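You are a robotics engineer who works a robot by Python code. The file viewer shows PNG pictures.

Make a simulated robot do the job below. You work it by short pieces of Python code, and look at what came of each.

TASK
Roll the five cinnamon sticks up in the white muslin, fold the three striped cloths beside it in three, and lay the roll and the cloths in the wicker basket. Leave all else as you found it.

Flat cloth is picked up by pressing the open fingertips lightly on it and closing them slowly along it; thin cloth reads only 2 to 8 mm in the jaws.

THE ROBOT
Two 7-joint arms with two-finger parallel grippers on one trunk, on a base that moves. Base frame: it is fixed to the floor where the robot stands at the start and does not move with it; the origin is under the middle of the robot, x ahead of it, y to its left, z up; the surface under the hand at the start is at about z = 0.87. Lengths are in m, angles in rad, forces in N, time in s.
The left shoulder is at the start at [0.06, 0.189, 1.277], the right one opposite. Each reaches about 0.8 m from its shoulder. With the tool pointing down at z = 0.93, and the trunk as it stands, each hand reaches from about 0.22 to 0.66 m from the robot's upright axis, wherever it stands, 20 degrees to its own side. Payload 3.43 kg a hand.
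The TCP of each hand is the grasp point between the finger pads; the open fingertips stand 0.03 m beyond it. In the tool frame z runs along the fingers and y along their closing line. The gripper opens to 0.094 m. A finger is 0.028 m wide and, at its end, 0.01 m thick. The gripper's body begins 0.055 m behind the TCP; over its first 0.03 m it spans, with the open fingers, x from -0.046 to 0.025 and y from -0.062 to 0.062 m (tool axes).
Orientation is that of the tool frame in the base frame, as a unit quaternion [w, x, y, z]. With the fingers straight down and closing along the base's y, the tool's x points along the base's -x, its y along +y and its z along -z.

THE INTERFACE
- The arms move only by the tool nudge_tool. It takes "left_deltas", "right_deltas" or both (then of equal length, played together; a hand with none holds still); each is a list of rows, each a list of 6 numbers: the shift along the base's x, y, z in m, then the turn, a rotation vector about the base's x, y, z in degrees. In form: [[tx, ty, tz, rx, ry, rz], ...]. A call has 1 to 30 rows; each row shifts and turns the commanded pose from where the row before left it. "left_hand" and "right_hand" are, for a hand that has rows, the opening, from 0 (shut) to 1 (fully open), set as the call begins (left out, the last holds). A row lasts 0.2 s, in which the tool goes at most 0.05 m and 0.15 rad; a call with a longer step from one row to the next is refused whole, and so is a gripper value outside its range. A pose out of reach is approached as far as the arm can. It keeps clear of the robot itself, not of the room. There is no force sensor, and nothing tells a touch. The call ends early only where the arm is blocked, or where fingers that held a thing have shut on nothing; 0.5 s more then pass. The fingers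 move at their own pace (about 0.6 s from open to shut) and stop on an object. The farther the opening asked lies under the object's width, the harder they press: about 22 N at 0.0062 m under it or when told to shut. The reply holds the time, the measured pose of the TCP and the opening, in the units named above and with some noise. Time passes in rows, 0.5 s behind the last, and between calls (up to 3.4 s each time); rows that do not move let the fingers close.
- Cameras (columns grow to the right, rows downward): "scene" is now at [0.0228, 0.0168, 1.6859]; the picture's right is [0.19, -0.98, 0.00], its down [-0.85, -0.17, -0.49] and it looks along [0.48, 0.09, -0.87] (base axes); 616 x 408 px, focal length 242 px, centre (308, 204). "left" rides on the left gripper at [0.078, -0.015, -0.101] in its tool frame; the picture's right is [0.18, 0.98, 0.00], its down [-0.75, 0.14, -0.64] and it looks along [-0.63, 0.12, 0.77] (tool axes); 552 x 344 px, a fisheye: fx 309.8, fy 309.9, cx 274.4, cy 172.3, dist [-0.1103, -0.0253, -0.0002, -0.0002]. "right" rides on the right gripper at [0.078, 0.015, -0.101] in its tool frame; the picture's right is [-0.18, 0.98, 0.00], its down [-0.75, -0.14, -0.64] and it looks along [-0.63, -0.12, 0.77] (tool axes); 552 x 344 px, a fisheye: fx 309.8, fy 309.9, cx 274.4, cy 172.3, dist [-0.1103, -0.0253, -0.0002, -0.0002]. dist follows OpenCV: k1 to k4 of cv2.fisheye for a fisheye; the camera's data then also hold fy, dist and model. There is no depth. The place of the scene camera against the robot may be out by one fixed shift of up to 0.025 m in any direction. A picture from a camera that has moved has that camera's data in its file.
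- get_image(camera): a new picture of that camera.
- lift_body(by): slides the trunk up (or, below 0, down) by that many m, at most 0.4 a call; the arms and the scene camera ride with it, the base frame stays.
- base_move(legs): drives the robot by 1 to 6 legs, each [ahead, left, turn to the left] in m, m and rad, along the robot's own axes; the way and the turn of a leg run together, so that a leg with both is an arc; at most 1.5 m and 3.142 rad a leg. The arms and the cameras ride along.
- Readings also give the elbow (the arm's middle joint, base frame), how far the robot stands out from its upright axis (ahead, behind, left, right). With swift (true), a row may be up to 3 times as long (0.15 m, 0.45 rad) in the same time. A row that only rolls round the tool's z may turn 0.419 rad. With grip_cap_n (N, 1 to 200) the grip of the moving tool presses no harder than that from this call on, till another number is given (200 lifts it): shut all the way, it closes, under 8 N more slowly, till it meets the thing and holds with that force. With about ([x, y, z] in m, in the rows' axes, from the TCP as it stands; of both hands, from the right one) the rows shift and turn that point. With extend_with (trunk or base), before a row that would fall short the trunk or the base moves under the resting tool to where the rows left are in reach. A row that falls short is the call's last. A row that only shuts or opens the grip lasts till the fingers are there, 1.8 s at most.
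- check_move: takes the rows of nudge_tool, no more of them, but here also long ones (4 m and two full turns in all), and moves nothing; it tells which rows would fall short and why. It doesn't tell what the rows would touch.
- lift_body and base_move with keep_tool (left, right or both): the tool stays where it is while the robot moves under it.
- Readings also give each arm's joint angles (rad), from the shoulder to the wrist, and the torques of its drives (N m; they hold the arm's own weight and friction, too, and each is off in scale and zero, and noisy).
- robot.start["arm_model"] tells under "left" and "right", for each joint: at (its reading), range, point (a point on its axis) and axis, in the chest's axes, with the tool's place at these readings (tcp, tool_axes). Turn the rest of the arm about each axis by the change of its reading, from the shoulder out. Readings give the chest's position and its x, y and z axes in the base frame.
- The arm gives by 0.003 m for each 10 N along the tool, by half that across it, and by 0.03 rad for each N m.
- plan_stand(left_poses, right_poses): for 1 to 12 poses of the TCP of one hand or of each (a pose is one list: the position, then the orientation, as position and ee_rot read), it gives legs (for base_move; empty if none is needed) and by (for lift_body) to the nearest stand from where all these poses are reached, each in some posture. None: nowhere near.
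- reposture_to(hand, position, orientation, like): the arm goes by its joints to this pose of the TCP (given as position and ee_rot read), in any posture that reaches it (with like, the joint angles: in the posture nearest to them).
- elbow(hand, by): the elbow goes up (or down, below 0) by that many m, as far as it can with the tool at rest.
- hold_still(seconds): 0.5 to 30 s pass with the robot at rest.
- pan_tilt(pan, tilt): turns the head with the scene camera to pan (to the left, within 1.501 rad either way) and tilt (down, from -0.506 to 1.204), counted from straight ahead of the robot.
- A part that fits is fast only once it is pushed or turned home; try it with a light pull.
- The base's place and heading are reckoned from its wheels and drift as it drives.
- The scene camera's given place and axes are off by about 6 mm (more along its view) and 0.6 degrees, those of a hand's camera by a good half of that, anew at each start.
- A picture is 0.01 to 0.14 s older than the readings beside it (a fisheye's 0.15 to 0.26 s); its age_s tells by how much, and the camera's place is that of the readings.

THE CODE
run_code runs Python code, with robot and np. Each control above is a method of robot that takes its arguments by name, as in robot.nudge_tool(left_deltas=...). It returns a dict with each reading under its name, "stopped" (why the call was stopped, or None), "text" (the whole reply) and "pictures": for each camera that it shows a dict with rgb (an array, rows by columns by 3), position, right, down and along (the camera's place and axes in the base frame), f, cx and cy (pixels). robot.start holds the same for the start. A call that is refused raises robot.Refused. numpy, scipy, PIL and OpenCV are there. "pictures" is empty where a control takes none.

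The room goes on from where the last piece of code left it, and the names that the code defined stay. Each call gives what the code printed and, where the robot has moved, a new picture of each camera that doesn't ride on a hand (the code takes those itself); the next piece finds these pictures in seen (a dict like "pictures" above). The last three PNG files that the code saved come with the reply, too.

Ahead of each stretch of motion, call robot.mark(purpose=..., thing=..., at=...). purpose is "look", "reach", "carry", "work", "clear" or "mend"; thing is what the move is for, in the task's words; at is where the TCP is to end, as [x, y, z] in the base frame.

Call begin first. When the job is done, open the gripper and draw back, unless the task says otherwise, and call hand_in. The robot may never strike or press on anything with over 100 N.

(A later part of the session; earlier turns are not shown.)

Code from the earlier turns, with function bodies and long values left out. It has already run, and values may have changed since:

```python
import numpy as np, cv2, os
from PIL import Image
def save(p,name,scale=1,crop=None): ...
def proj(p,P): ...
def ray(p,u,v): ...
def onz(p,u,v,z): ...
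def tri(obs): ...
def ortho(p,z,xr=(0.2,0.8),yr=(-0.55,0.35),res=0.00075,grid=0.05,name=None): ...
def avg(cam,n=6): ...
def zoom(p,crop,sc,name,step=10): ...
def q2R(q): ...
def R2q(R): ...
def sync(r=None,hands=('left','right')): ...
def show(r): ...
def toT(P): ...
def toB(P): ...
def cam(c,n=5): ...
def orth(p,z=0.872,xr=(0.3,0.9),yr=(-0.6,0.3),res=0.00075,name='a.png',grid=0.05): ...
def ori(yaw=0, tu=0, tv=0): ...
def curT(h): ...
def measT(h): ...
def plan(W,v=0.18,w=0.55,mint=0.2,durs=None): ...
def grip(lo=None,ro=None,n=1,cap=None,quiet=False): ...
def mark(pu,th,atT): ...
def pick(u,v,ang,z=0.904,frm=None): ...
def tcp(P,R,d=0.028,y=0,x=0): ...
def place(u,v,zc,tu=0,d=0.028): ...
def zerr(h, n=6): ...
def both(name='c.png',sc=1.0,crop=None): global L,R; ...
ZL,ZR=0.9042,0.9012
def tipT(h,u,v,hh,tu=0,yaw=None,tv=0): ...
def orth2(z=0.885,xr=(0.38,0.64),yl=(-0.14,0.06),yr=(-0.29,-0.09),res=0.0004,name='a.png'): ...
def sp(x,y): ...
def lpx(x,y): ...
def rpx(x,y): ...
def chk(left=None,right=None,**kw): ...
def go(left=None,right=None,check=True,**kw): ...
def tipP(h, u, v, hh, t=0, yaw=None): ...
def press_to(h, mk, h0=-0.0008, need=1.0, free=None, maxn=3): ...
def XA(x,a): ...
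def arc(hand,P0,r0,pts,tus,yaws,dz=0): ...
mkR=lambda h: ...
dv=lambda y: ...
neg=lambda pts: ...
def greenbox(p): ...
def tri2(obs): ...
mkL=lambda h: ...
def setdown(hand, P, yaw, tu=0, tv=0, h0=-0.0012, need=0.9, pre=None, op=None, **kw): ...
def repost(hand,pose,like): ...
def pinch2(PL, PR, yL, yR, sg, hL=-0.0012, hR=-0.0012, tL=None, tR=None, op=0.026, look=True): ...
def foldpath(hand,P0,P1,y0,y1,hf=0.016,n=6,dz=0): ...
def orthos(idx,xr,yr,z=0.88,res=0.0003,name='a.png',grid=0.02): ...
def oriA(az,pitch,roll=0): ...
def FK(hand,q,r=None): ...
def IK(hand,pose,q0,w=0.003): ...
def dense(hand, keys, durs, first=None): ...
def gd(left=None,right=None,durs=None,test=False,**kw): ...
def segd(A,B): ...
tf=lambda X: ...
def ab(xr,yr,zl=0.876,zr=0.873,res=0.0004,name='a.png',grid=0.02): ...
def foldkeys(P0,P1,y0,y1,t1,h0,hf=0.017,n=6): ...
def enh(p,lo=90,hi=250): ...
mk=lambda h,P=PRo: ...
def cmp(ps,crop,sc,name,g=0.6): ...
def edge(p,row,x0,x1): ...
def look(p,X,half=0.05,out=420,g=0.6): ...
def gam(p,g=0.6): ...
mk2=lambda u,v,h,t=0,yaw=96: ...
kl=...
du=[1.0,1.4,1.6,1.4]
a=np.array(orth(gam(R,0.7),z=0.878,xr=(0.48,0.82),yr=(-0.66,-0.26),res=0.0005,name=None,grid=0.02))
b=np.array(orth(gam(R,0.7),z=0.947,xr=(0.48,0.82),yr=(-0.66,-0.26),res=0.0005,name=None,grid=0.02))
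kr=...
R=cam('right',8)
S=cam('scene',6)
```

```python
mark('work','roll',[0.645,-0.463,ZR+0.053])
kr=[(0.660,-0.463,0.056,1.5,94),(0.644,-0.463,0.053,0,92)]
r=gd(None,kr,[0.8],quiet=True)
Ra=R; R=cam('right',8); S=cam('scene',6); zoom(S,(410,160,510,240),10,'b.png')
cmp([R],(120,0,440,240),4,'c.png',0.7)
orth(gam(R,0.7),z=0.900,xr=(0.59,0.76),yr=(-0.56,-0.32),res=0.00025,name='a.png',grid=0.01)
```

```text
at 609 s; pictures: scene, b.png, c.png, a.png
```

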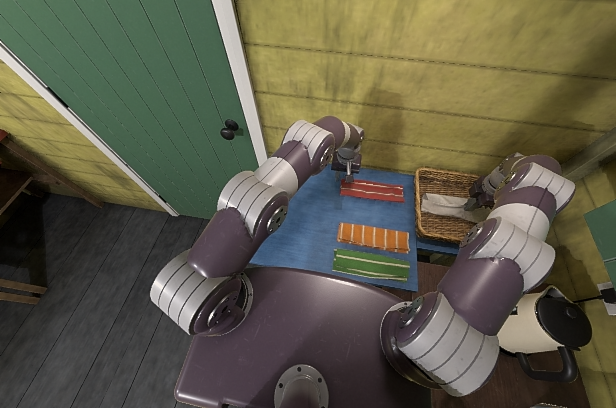

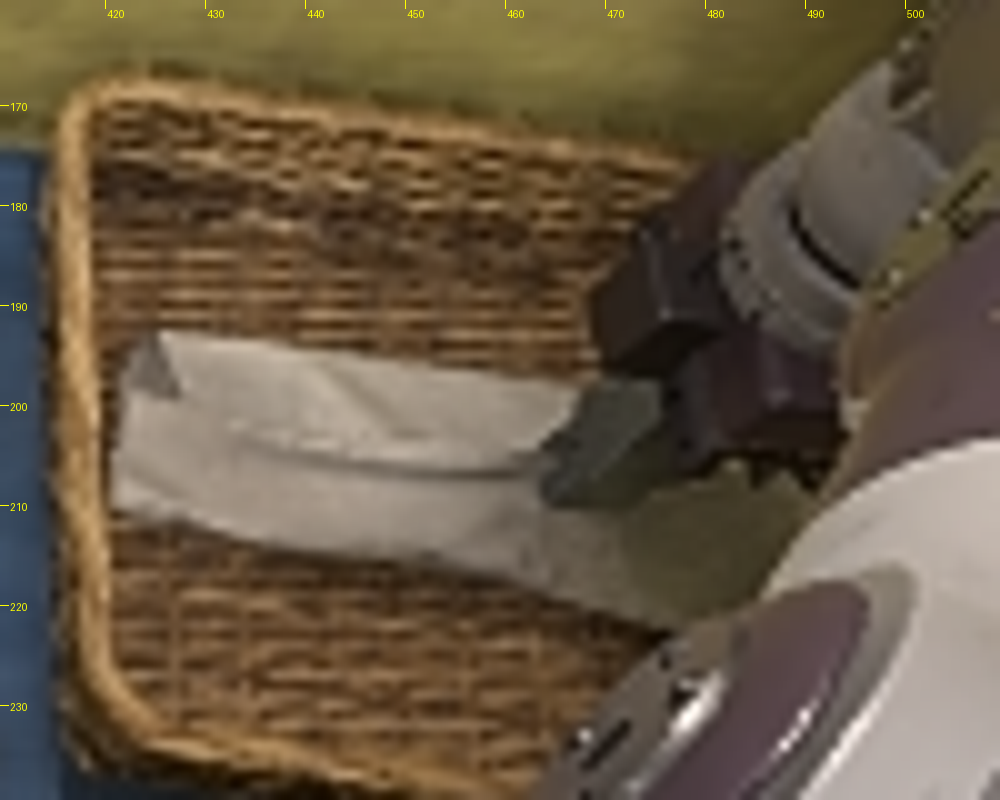

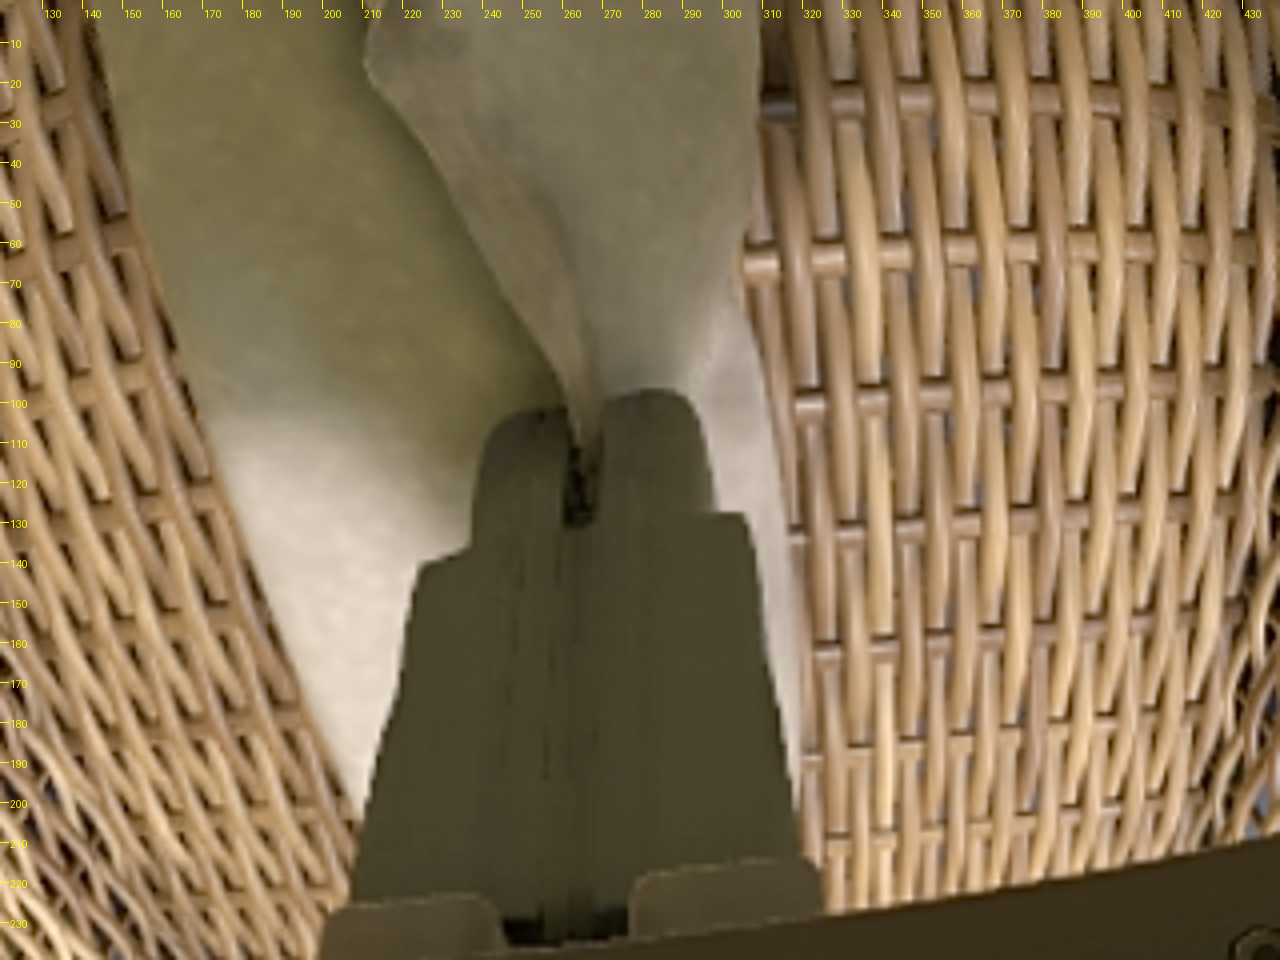

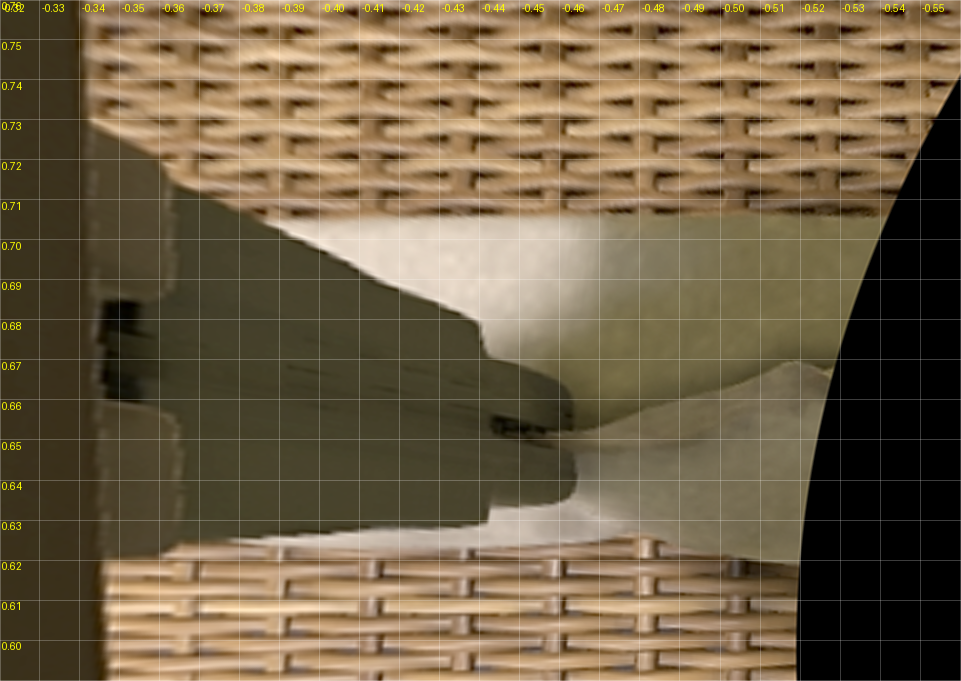

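```python
r=go(right=[tipT('right',0.645,-0.463,0.052,yaw=92),tipT('right',0.645,-0.463,0.048,yaw=92)],ro=0.016,cap=20,durs=[0.4,0.4],quiet=True); print(r['right_opening'])
Ra=R; R=cam('right',8); S=cam('scene',6); zoom(S,(410,160,510,240),10,'b.png')
cmp([R],(140,0,380,200),5,'c.png',0.6)
orth(gam(R,0.7),z=0.900,xr=(0.59,0.76),yr=(-0.56,-0.32),res=0.00025,name='a.png',grid=0.01)
```

```text
0.016
at 611 s; pictures: scene, b.png, c.png, a.png
```

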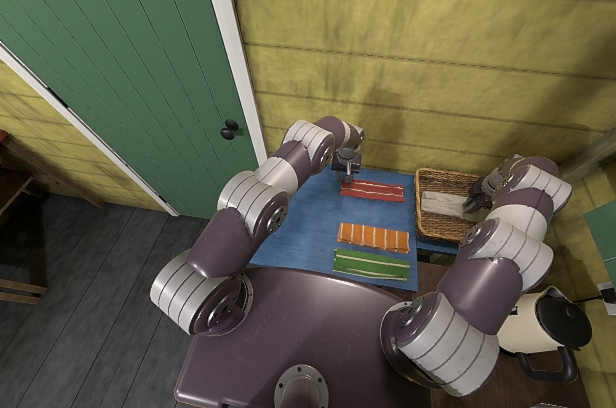

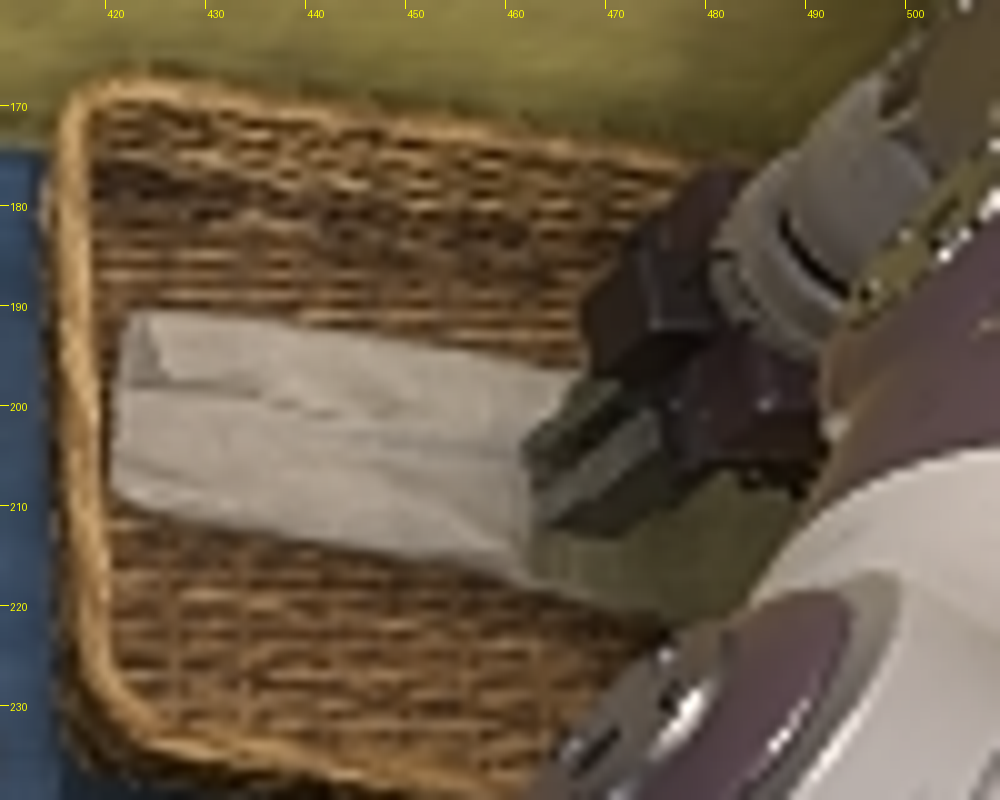

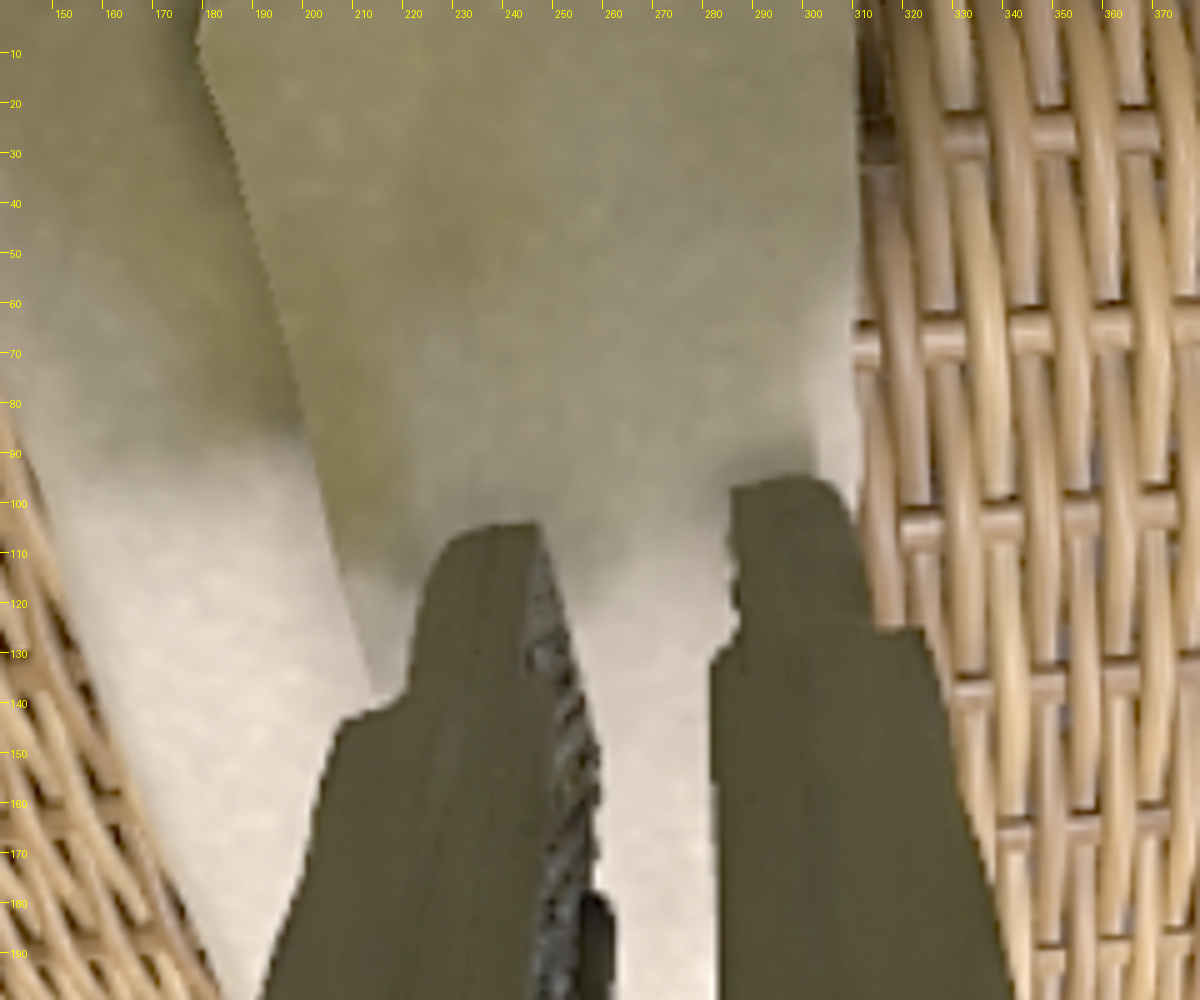

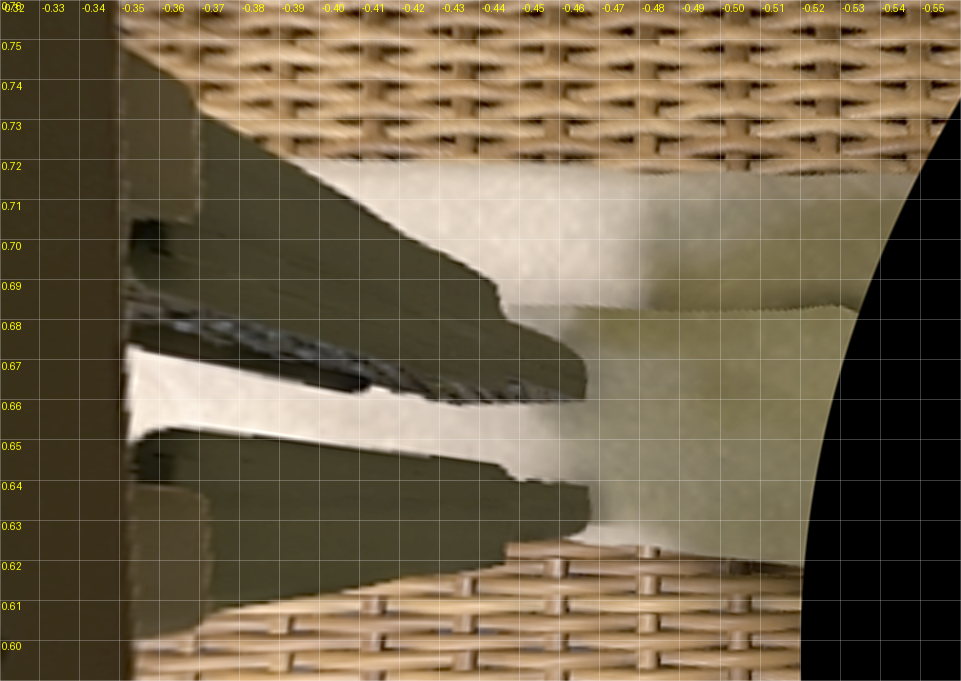

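```python
R1s=cam('right',14)
mark('reach','roll',[0.672,-0.453,ZR+0.03])
r=gd(None,[(0.645,-0.463,0.048,0,92),(0.655,-0.459,0.058,0.5,91),(0.671,-0.453,0.056,1.5,90)],[0.4,0.4],ro=0.026)
R=cam('right',14); R2s=R
import cv2
def sweep(p1,p2,xr,yr,zs,res=0.0005,win=25):
    out=[]
    for z in zs:
        a=[]
        for p in (p1,p2):
            U,V=np.meshgrid(np.arange(xr[1],xr[0],-res),np.arange(yr[1],yr[0],-res),indexing='ij')
            uv=proj(p,np.stack([U,V,np.full_like(U,z)],-1)).astype(np.float32)
            g=cv2.remap(p['rgb'].astype(np.float32).mean(2),uv[...,0],uv[...,1],cv2.INTER_LINEAR)
            g=np.log(g+5); a.append(cv2.GaussianBlur(g,(0,0),1.0)-cv2.GaussianBlur(g,(0,0),4))
        f=lambda x: cv2.blur(x,(win*2,win))
        out.append(f(a[0]*a[1])/np.sqrt(f(a[0]**2)*f(a[1]**2)+1e-12))
    return np.array(out),U,V
zs=np.arange(0.872,0.925,0.001)
C_,U,V=sweep(R1s,R2s,(0.59,0.75),(-0.535,-0.44),zs)
for vv in (-0.485,-0.505):
    j=np.abs(V[0]-vv).argmin(); print('v',vv)
    print([(round(U[i,0],3),round(zs[C_[:,i,j].argmax()]-0.8712,3),round(float(C_[:,i,j].max()),2)) for i in range(len(U)-10,0,-20)])
cmp([R],(140,0,420,220),4,'c.png',0.6); S=cam('scene',6); zoom(S,(410,160,510,240),10,'b.png')
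orth(gam(R,0.7),z=0.900,xr=(0.59,0.76),yr=(-0.56,-0.32),res=0.00025,name='a.png',grid=0.01)
```

```text
t 611.8 stopped None
left [0.6851 0.0665 0.9638] err mm [-0.3 -0.1 -0.4] deg [-0.1  0.1 -0.1] open 0.0342 q [-0.4   1.26  0.14  0.9   0.    0.79  0.4 ] tau [0.0, -17.27, -9.4, -6.08, -0.03, 0.05, 0.14]
right [ 0.7176 -0.3733  0.9571] err mm [ 0.4  0.5 -0.1] deg [ 0.2  0.2 -0. ] open 0.0259 q [ 0.51  1.41  0.04  0.73  0.    0.94 -2.09] tau [-0.11, -16.74, -12.04, -4.42, 0.05, -0.08, 0.14]
v -0.485
[(np.float64(0.595), np.float64(0.003), 0.97), (np.float64(0.605), np.float64(0.002), 0.93), (np.float64(0.615), np.float64(0.006), 0.73), (np.float64(0.625), np.float64(0.01), 0.76), (np.float64(0.635), np.float64(0.023), 0.82), (np.float64(0.645), np.float64(0.026), 0.75), (np.float64(0.655), np.float64(0.029), 0.83), (np.float64(0.665), np.float64(0.032), 0.76), (np.float64(0.675), np.float64(0.004), 0.16), (np.float64(0.685), np.float64(0.032), 0.21), (np.float64(0.695), np.float64(0.03), 0.63), (np.float64(0.705), np.float64(0.031), 0.66), (np.float64(0.715), np.float64(0.02), 0.52), (np.float64(0.725), np.float64(0.01), 0.54), (np.float64(0.735), np.float64(0.005), 0.7), (np.float64(0.745), np.float64(0.003), 0.94)]
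v -0.505
[(np.float64(0.595), np.float64(0.007), 0.27), (np.float64(0.605), np.float64(0.042), 0.31), (np.float64(0.615), np.float64(0.042), 0.29), (np.float64(0.625), np.float64(0.015), 0.13), (np.float64(0.635), np.float64(0.036), 0.11), (np.float64(0.645), np.float64(0.036), 0.11), (np.float64(0.655), np.float64(0.037), 0.13), (np.float64(0.665), np.float64(0.053), 0.19), (np.float64(0.675), np.float64(0.041), 0.22), (np.float64(0.685), np.float64(0.038), 0.28), (np.float64(0.695), np.float64(0.03), 0.3), (np.float64(0.705), np.float64(0.031), 0.74), (np.float64(0.715), np.float64(0.053), 0.49), (np.float64(0.725), np.float64(0.052), 0.53), (np.float64(0.735), np.float64(0.004), 0.6), (np.float64(0.745), np.float64(0.004), 0.89)]
at 612 s; pictures: scene, c.png, b.png, a.png
```

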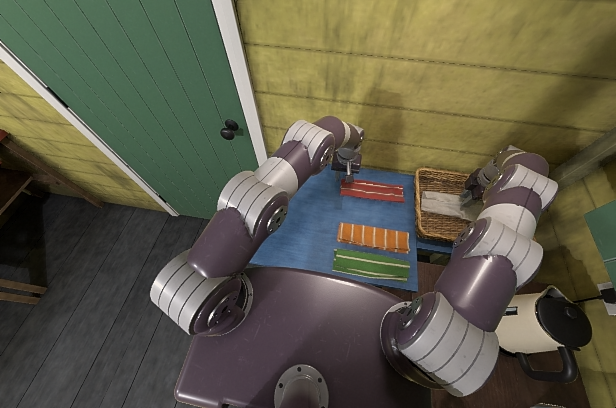

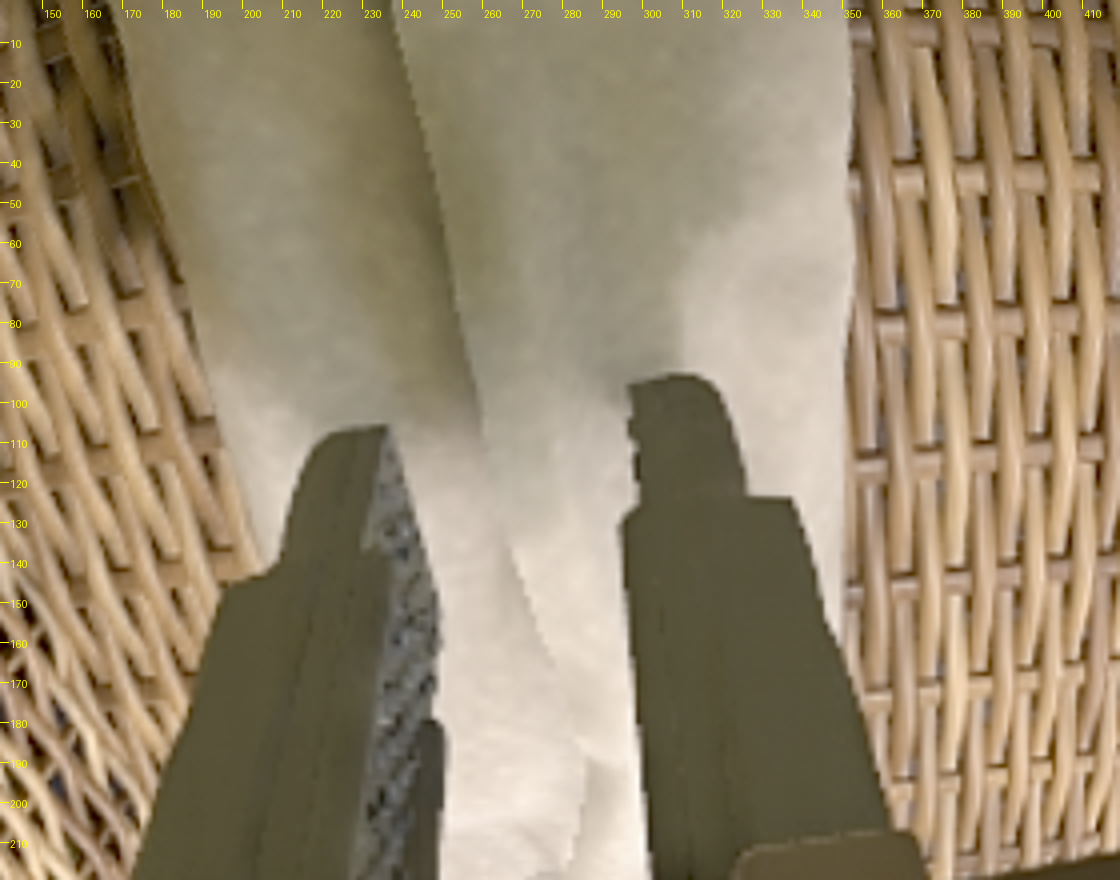

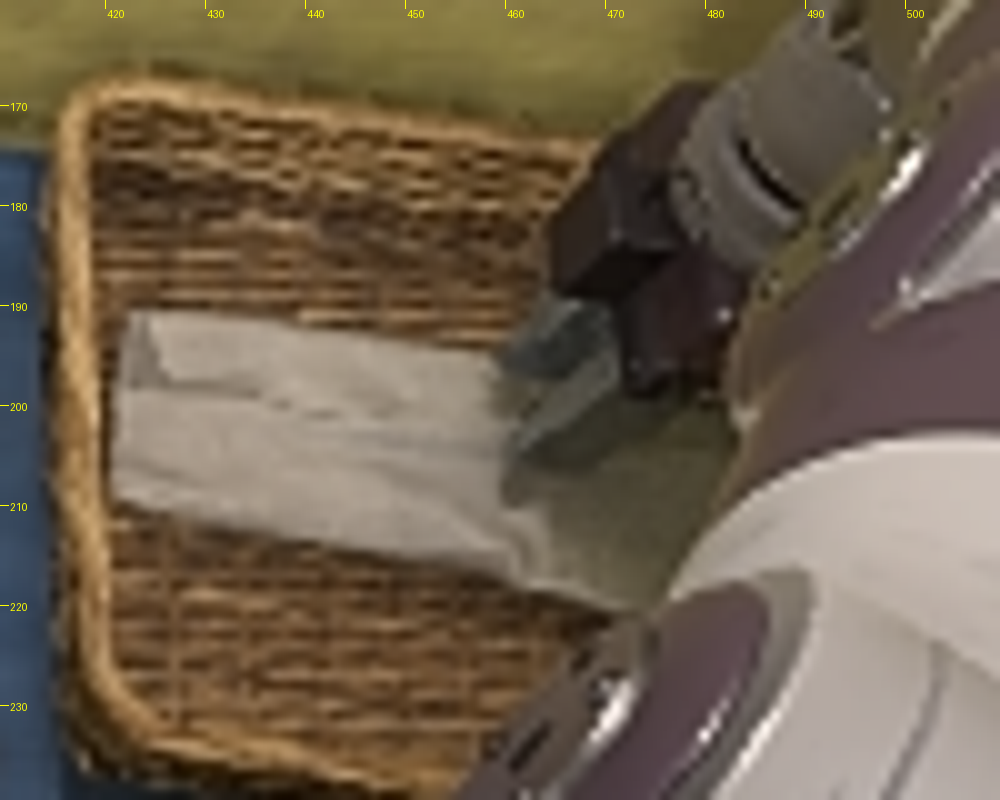

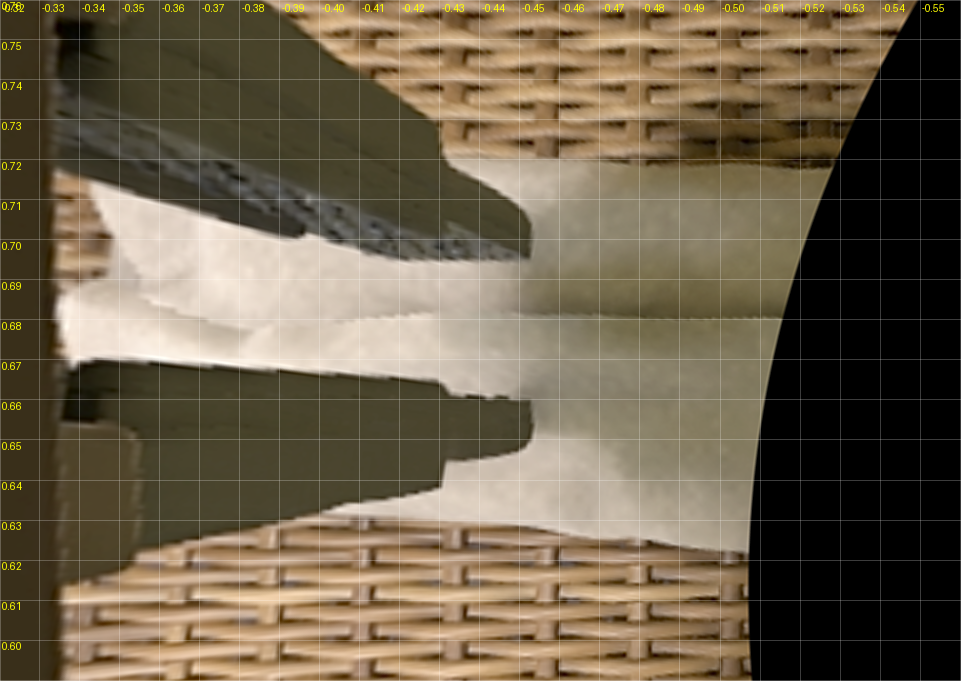

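```python
mk3=lambda u,h,t=3.0,v=-0.455,yaw=90: tipP('right',u,v,h,t,yaw=yaw)
go(right=[mk3(0.672,0.044),mk3(0.672,0.036)],ro=0.020,cap=20,durs=[0.3,0.3],quiet=True)
f=zerr('right',12)[2]; h=0.030; log=[]
while True:
    go(right=[mk3(0.672,h)],durs=[0.3 if not log else 0.2],quiet=True); e=zerr('right',12)[2]-f; log.append((round(h,4),round(float(e),1)))
    if e>=0.6 or h<0.0235: break
    h-=0.002
print(f,log); hB=h
R=cam('right',8); cmp([R],(140,0,420,220),4,'c.png',0.6)
orth(gam(R,0.7),z=0.900,xr=(0.60,0.74),yr=(-0.54,-0.38),res=0.00018,name='a.png',grid=0.01)
```

```text
0.4 [(0.03, 0.9)]
at 614 s; pictures: scene, c.png, a.png
```

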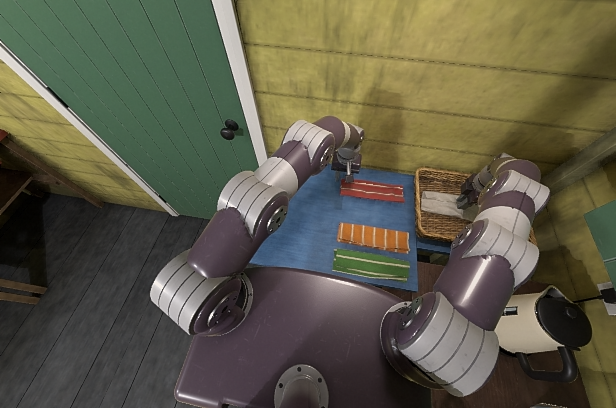

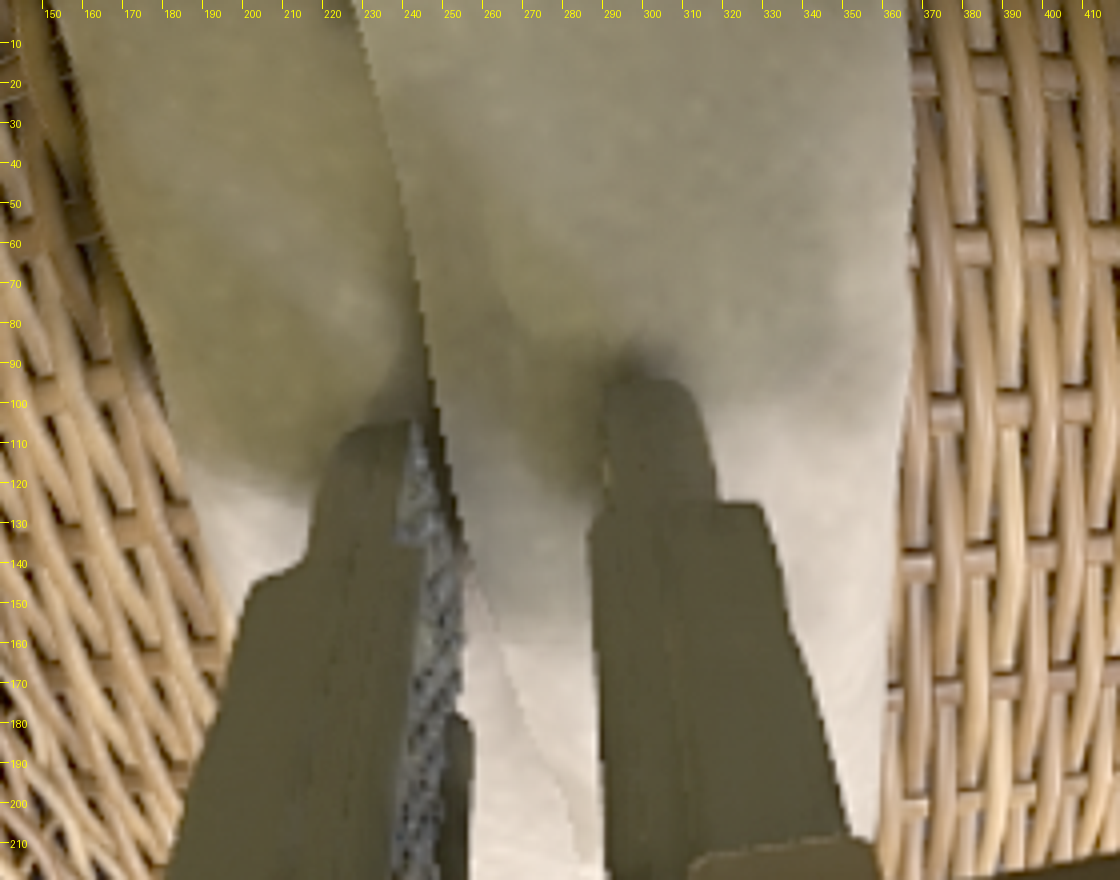

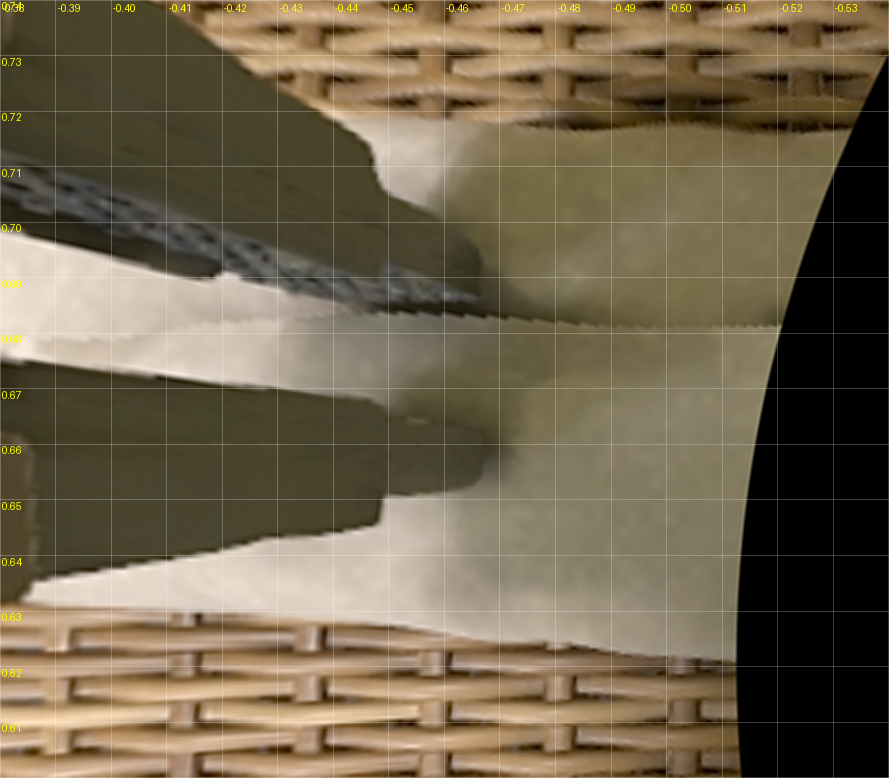

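```python
r=go(right=[mk3(0.6635,0.0303)],ro=0,cap=9,durs=[1.0],quiet=True); print('shut',r['right_opening'])
Ra=cam('right',6)
if r['right_opening']>0.001:
    mark('work','roll',[0.71,-0.455,ZR+0.04])
    r=go(right=[mk3(0.665,0.040),mk3(0.673,0.046,4)],ro=0,cap=15,durs=[0.4,0.5],quiet=True); print(r['right_opening'])
R=cam('right',8); cmp([Ra,R],(140,0,400,220),3,'c.png',0.6); S=cam('scene',6); zoom(S,(410,160,510,240),10,'b.png')
a=np.array(orth(gam(Ra,0.7),z=0.900,xr=(0.60,0.74),yr=(-0.54,-0.38),res=0.0002,name=None,grid=0.01)); b=np.array(orth(gam(R,0.7),z=0.900,xr=(0.60,0.74),yr=(-0.54,-0.38),res=0.0002,name=None,grid=0.01))
Image.fromarray(np.hstack([a,b])).save('a.png')
```

```text
shut 0.002
0.002
at 617 s; pictures: scene, c.png, b.png, a.png
```

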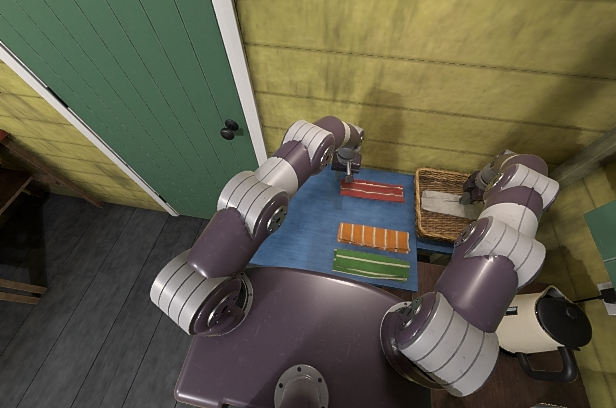

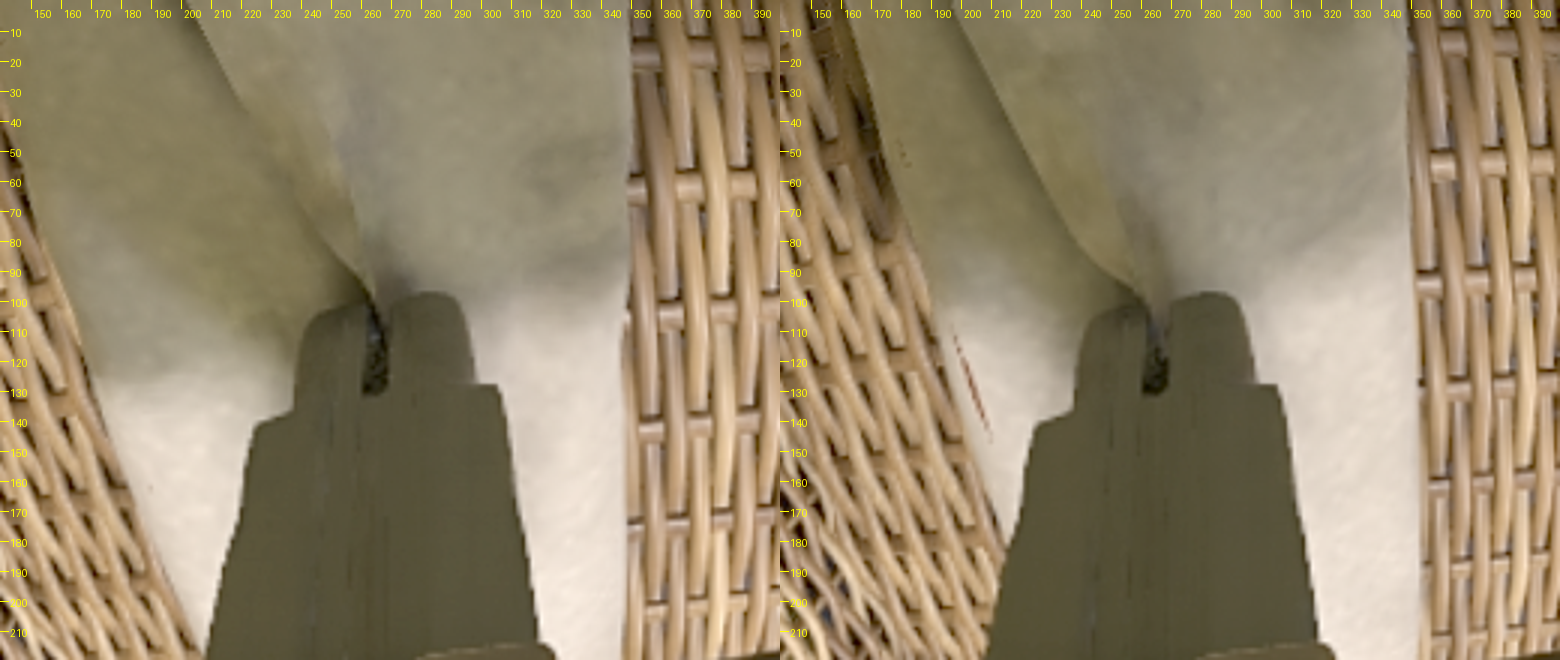

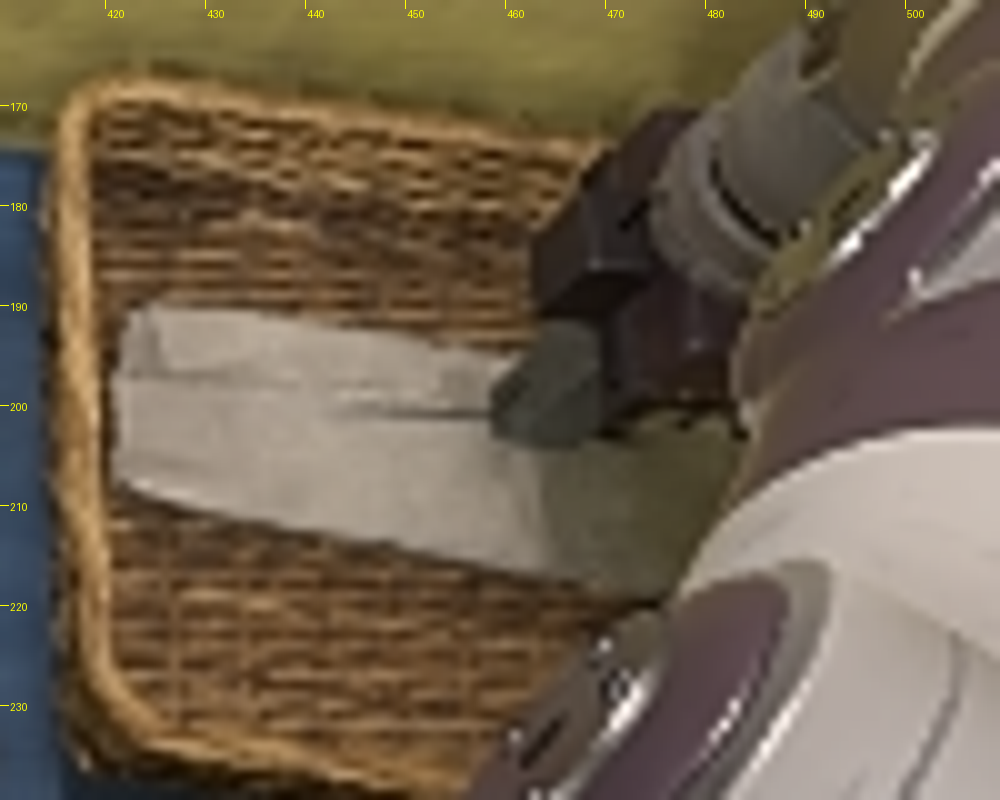

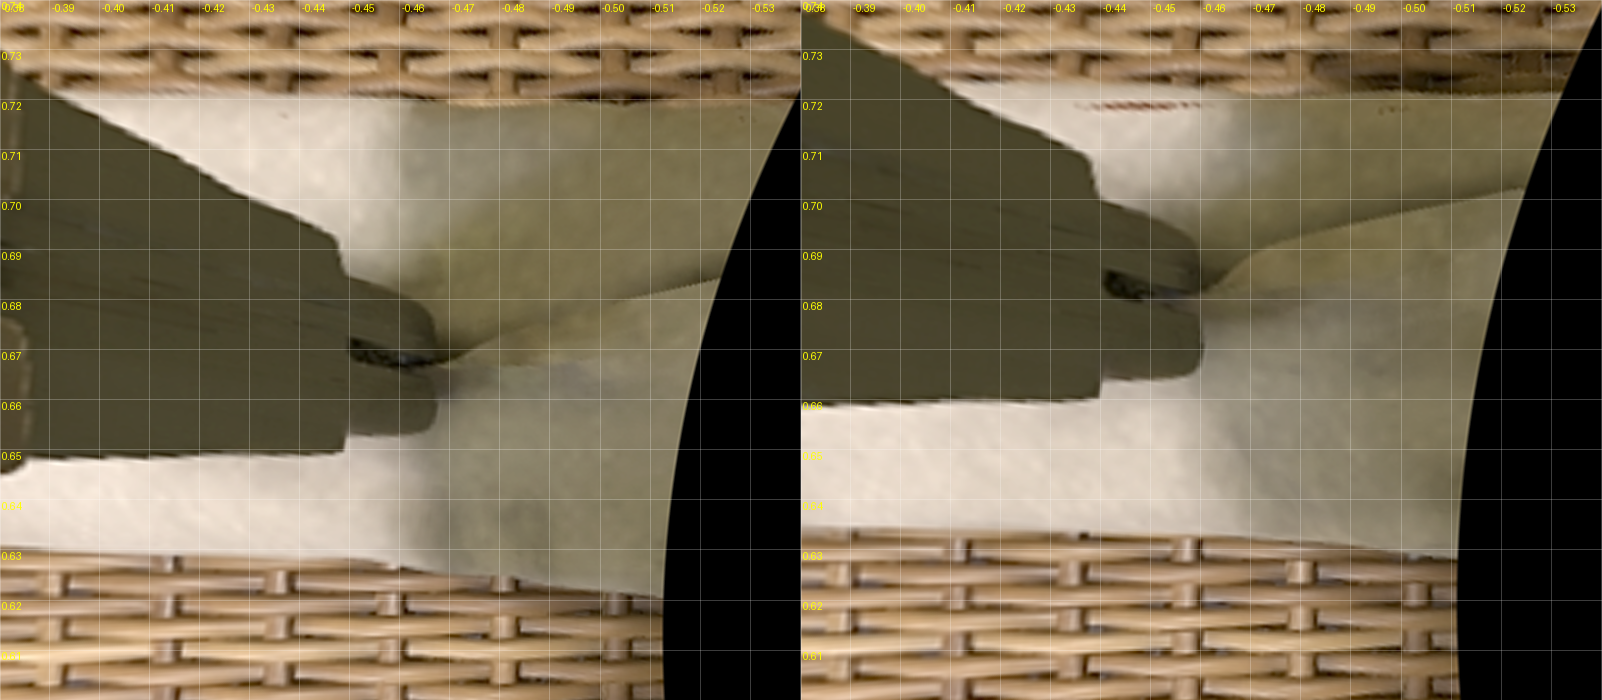

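```python
r=go(right=[mk3(0.688,0.051,6.5)],durs=[0.7],quiet=True); print(r['right_opening'])
Ra=R; R=cam('right',8); cmp([Ra,R],(140,0,400,220),3,'c.png',0.6); S=cam('scene',6); zoom(S,(410,160,510,240),10,'b.png')
a=np.array(orth(gam(Ra,0.7),z=0.890,xr=(0.61,0.75),yr=(-0.54,-0.36),res=0.00022,name=None,grid=0.01)); b=np.array(orth(gam(R,0.7),z=0.890,xr=(0.61,0.75),yr=(-0.54,-0.36),res=0.00022,name=None,grid=0.01))
Image.fromarray(np.hstack([a,b])).save('a.png')
```

```text
0.002
at 618 s; pictures: scene, c.png, b.png, a.png
```

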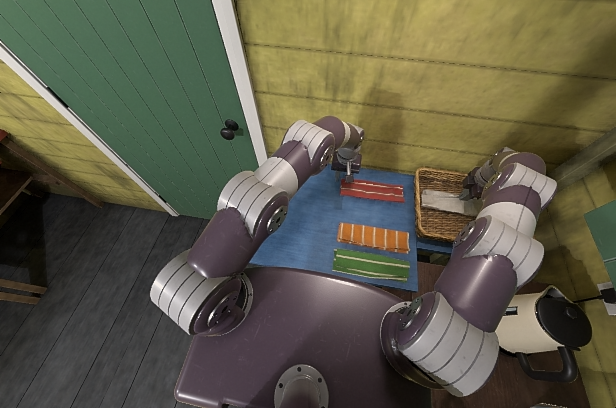

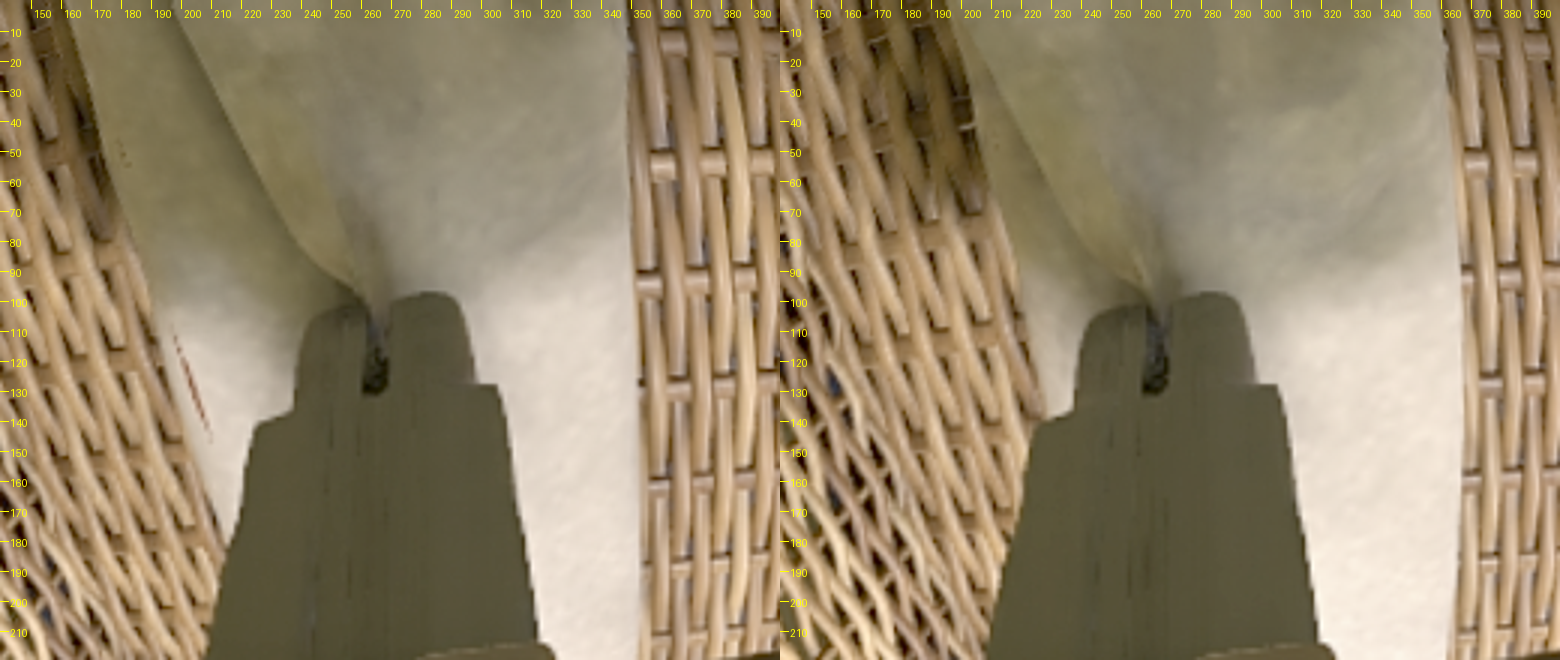

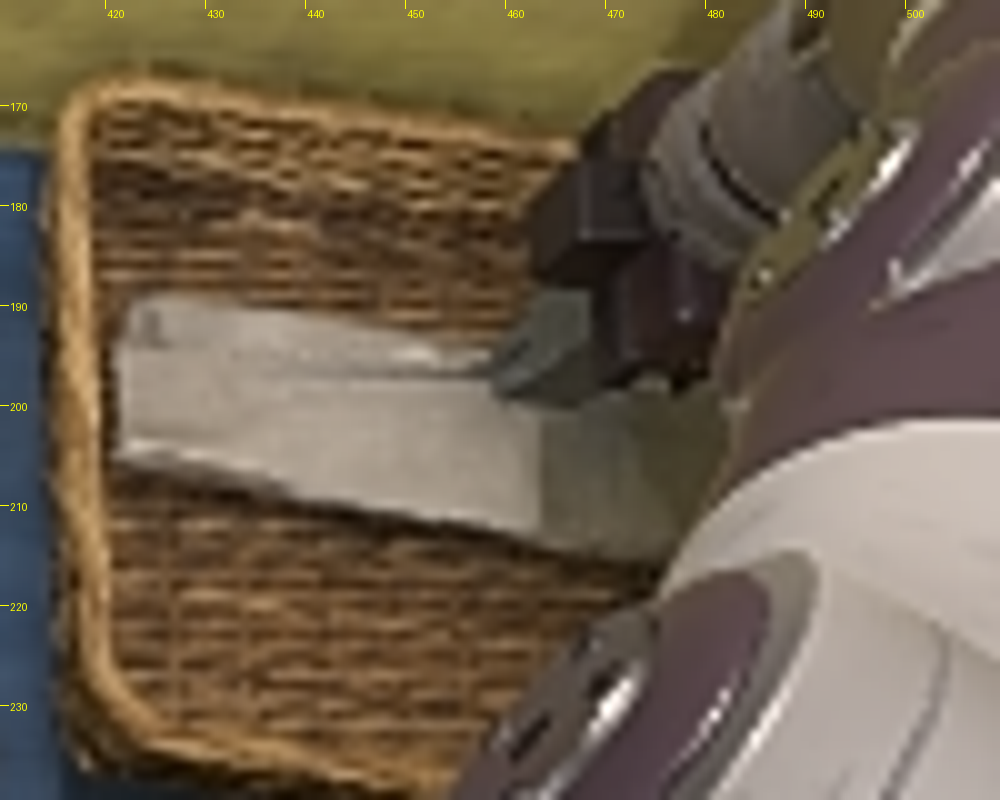

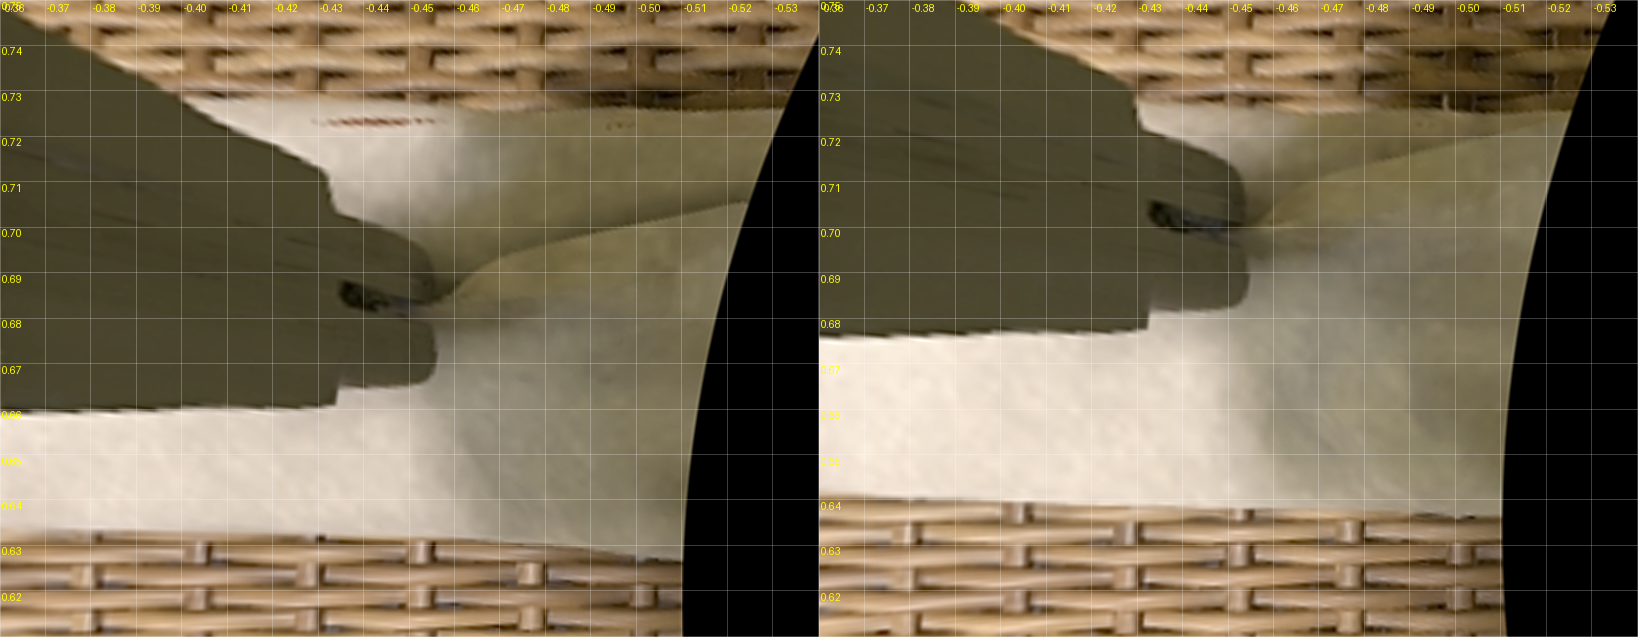

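```python
r=go(right=[mk3(0.704,0.055,9.5)],durs=[0.8],quiet=True); print(r['right_opening'])
Ra=R; R=cam('right',8); cmp([Ra,R],(140,0,420,220),3,'c.png',0.6); S=cam('scene',6); zoom(S,(410,160,510,240),10,'b.png')
a=np.array(orth(gam(Ra,0.7),z=0.895,xr=(0.62,0.76),yr=(-0.54,-0.34),res=0.00024,name=None,grid=0.01)); b=np.array(orth(gam(R,0.7),z=0.895,xr=(0.62,0.76),yr=(-0.54,-0.34),res=0.00024,name=None,grid=0.01))
Image.fromarray(np.hstack([a,b])).save('a.png')
```

```text
0.002
at 619 s; pictures: scene, c.png, b.png, a.png
```

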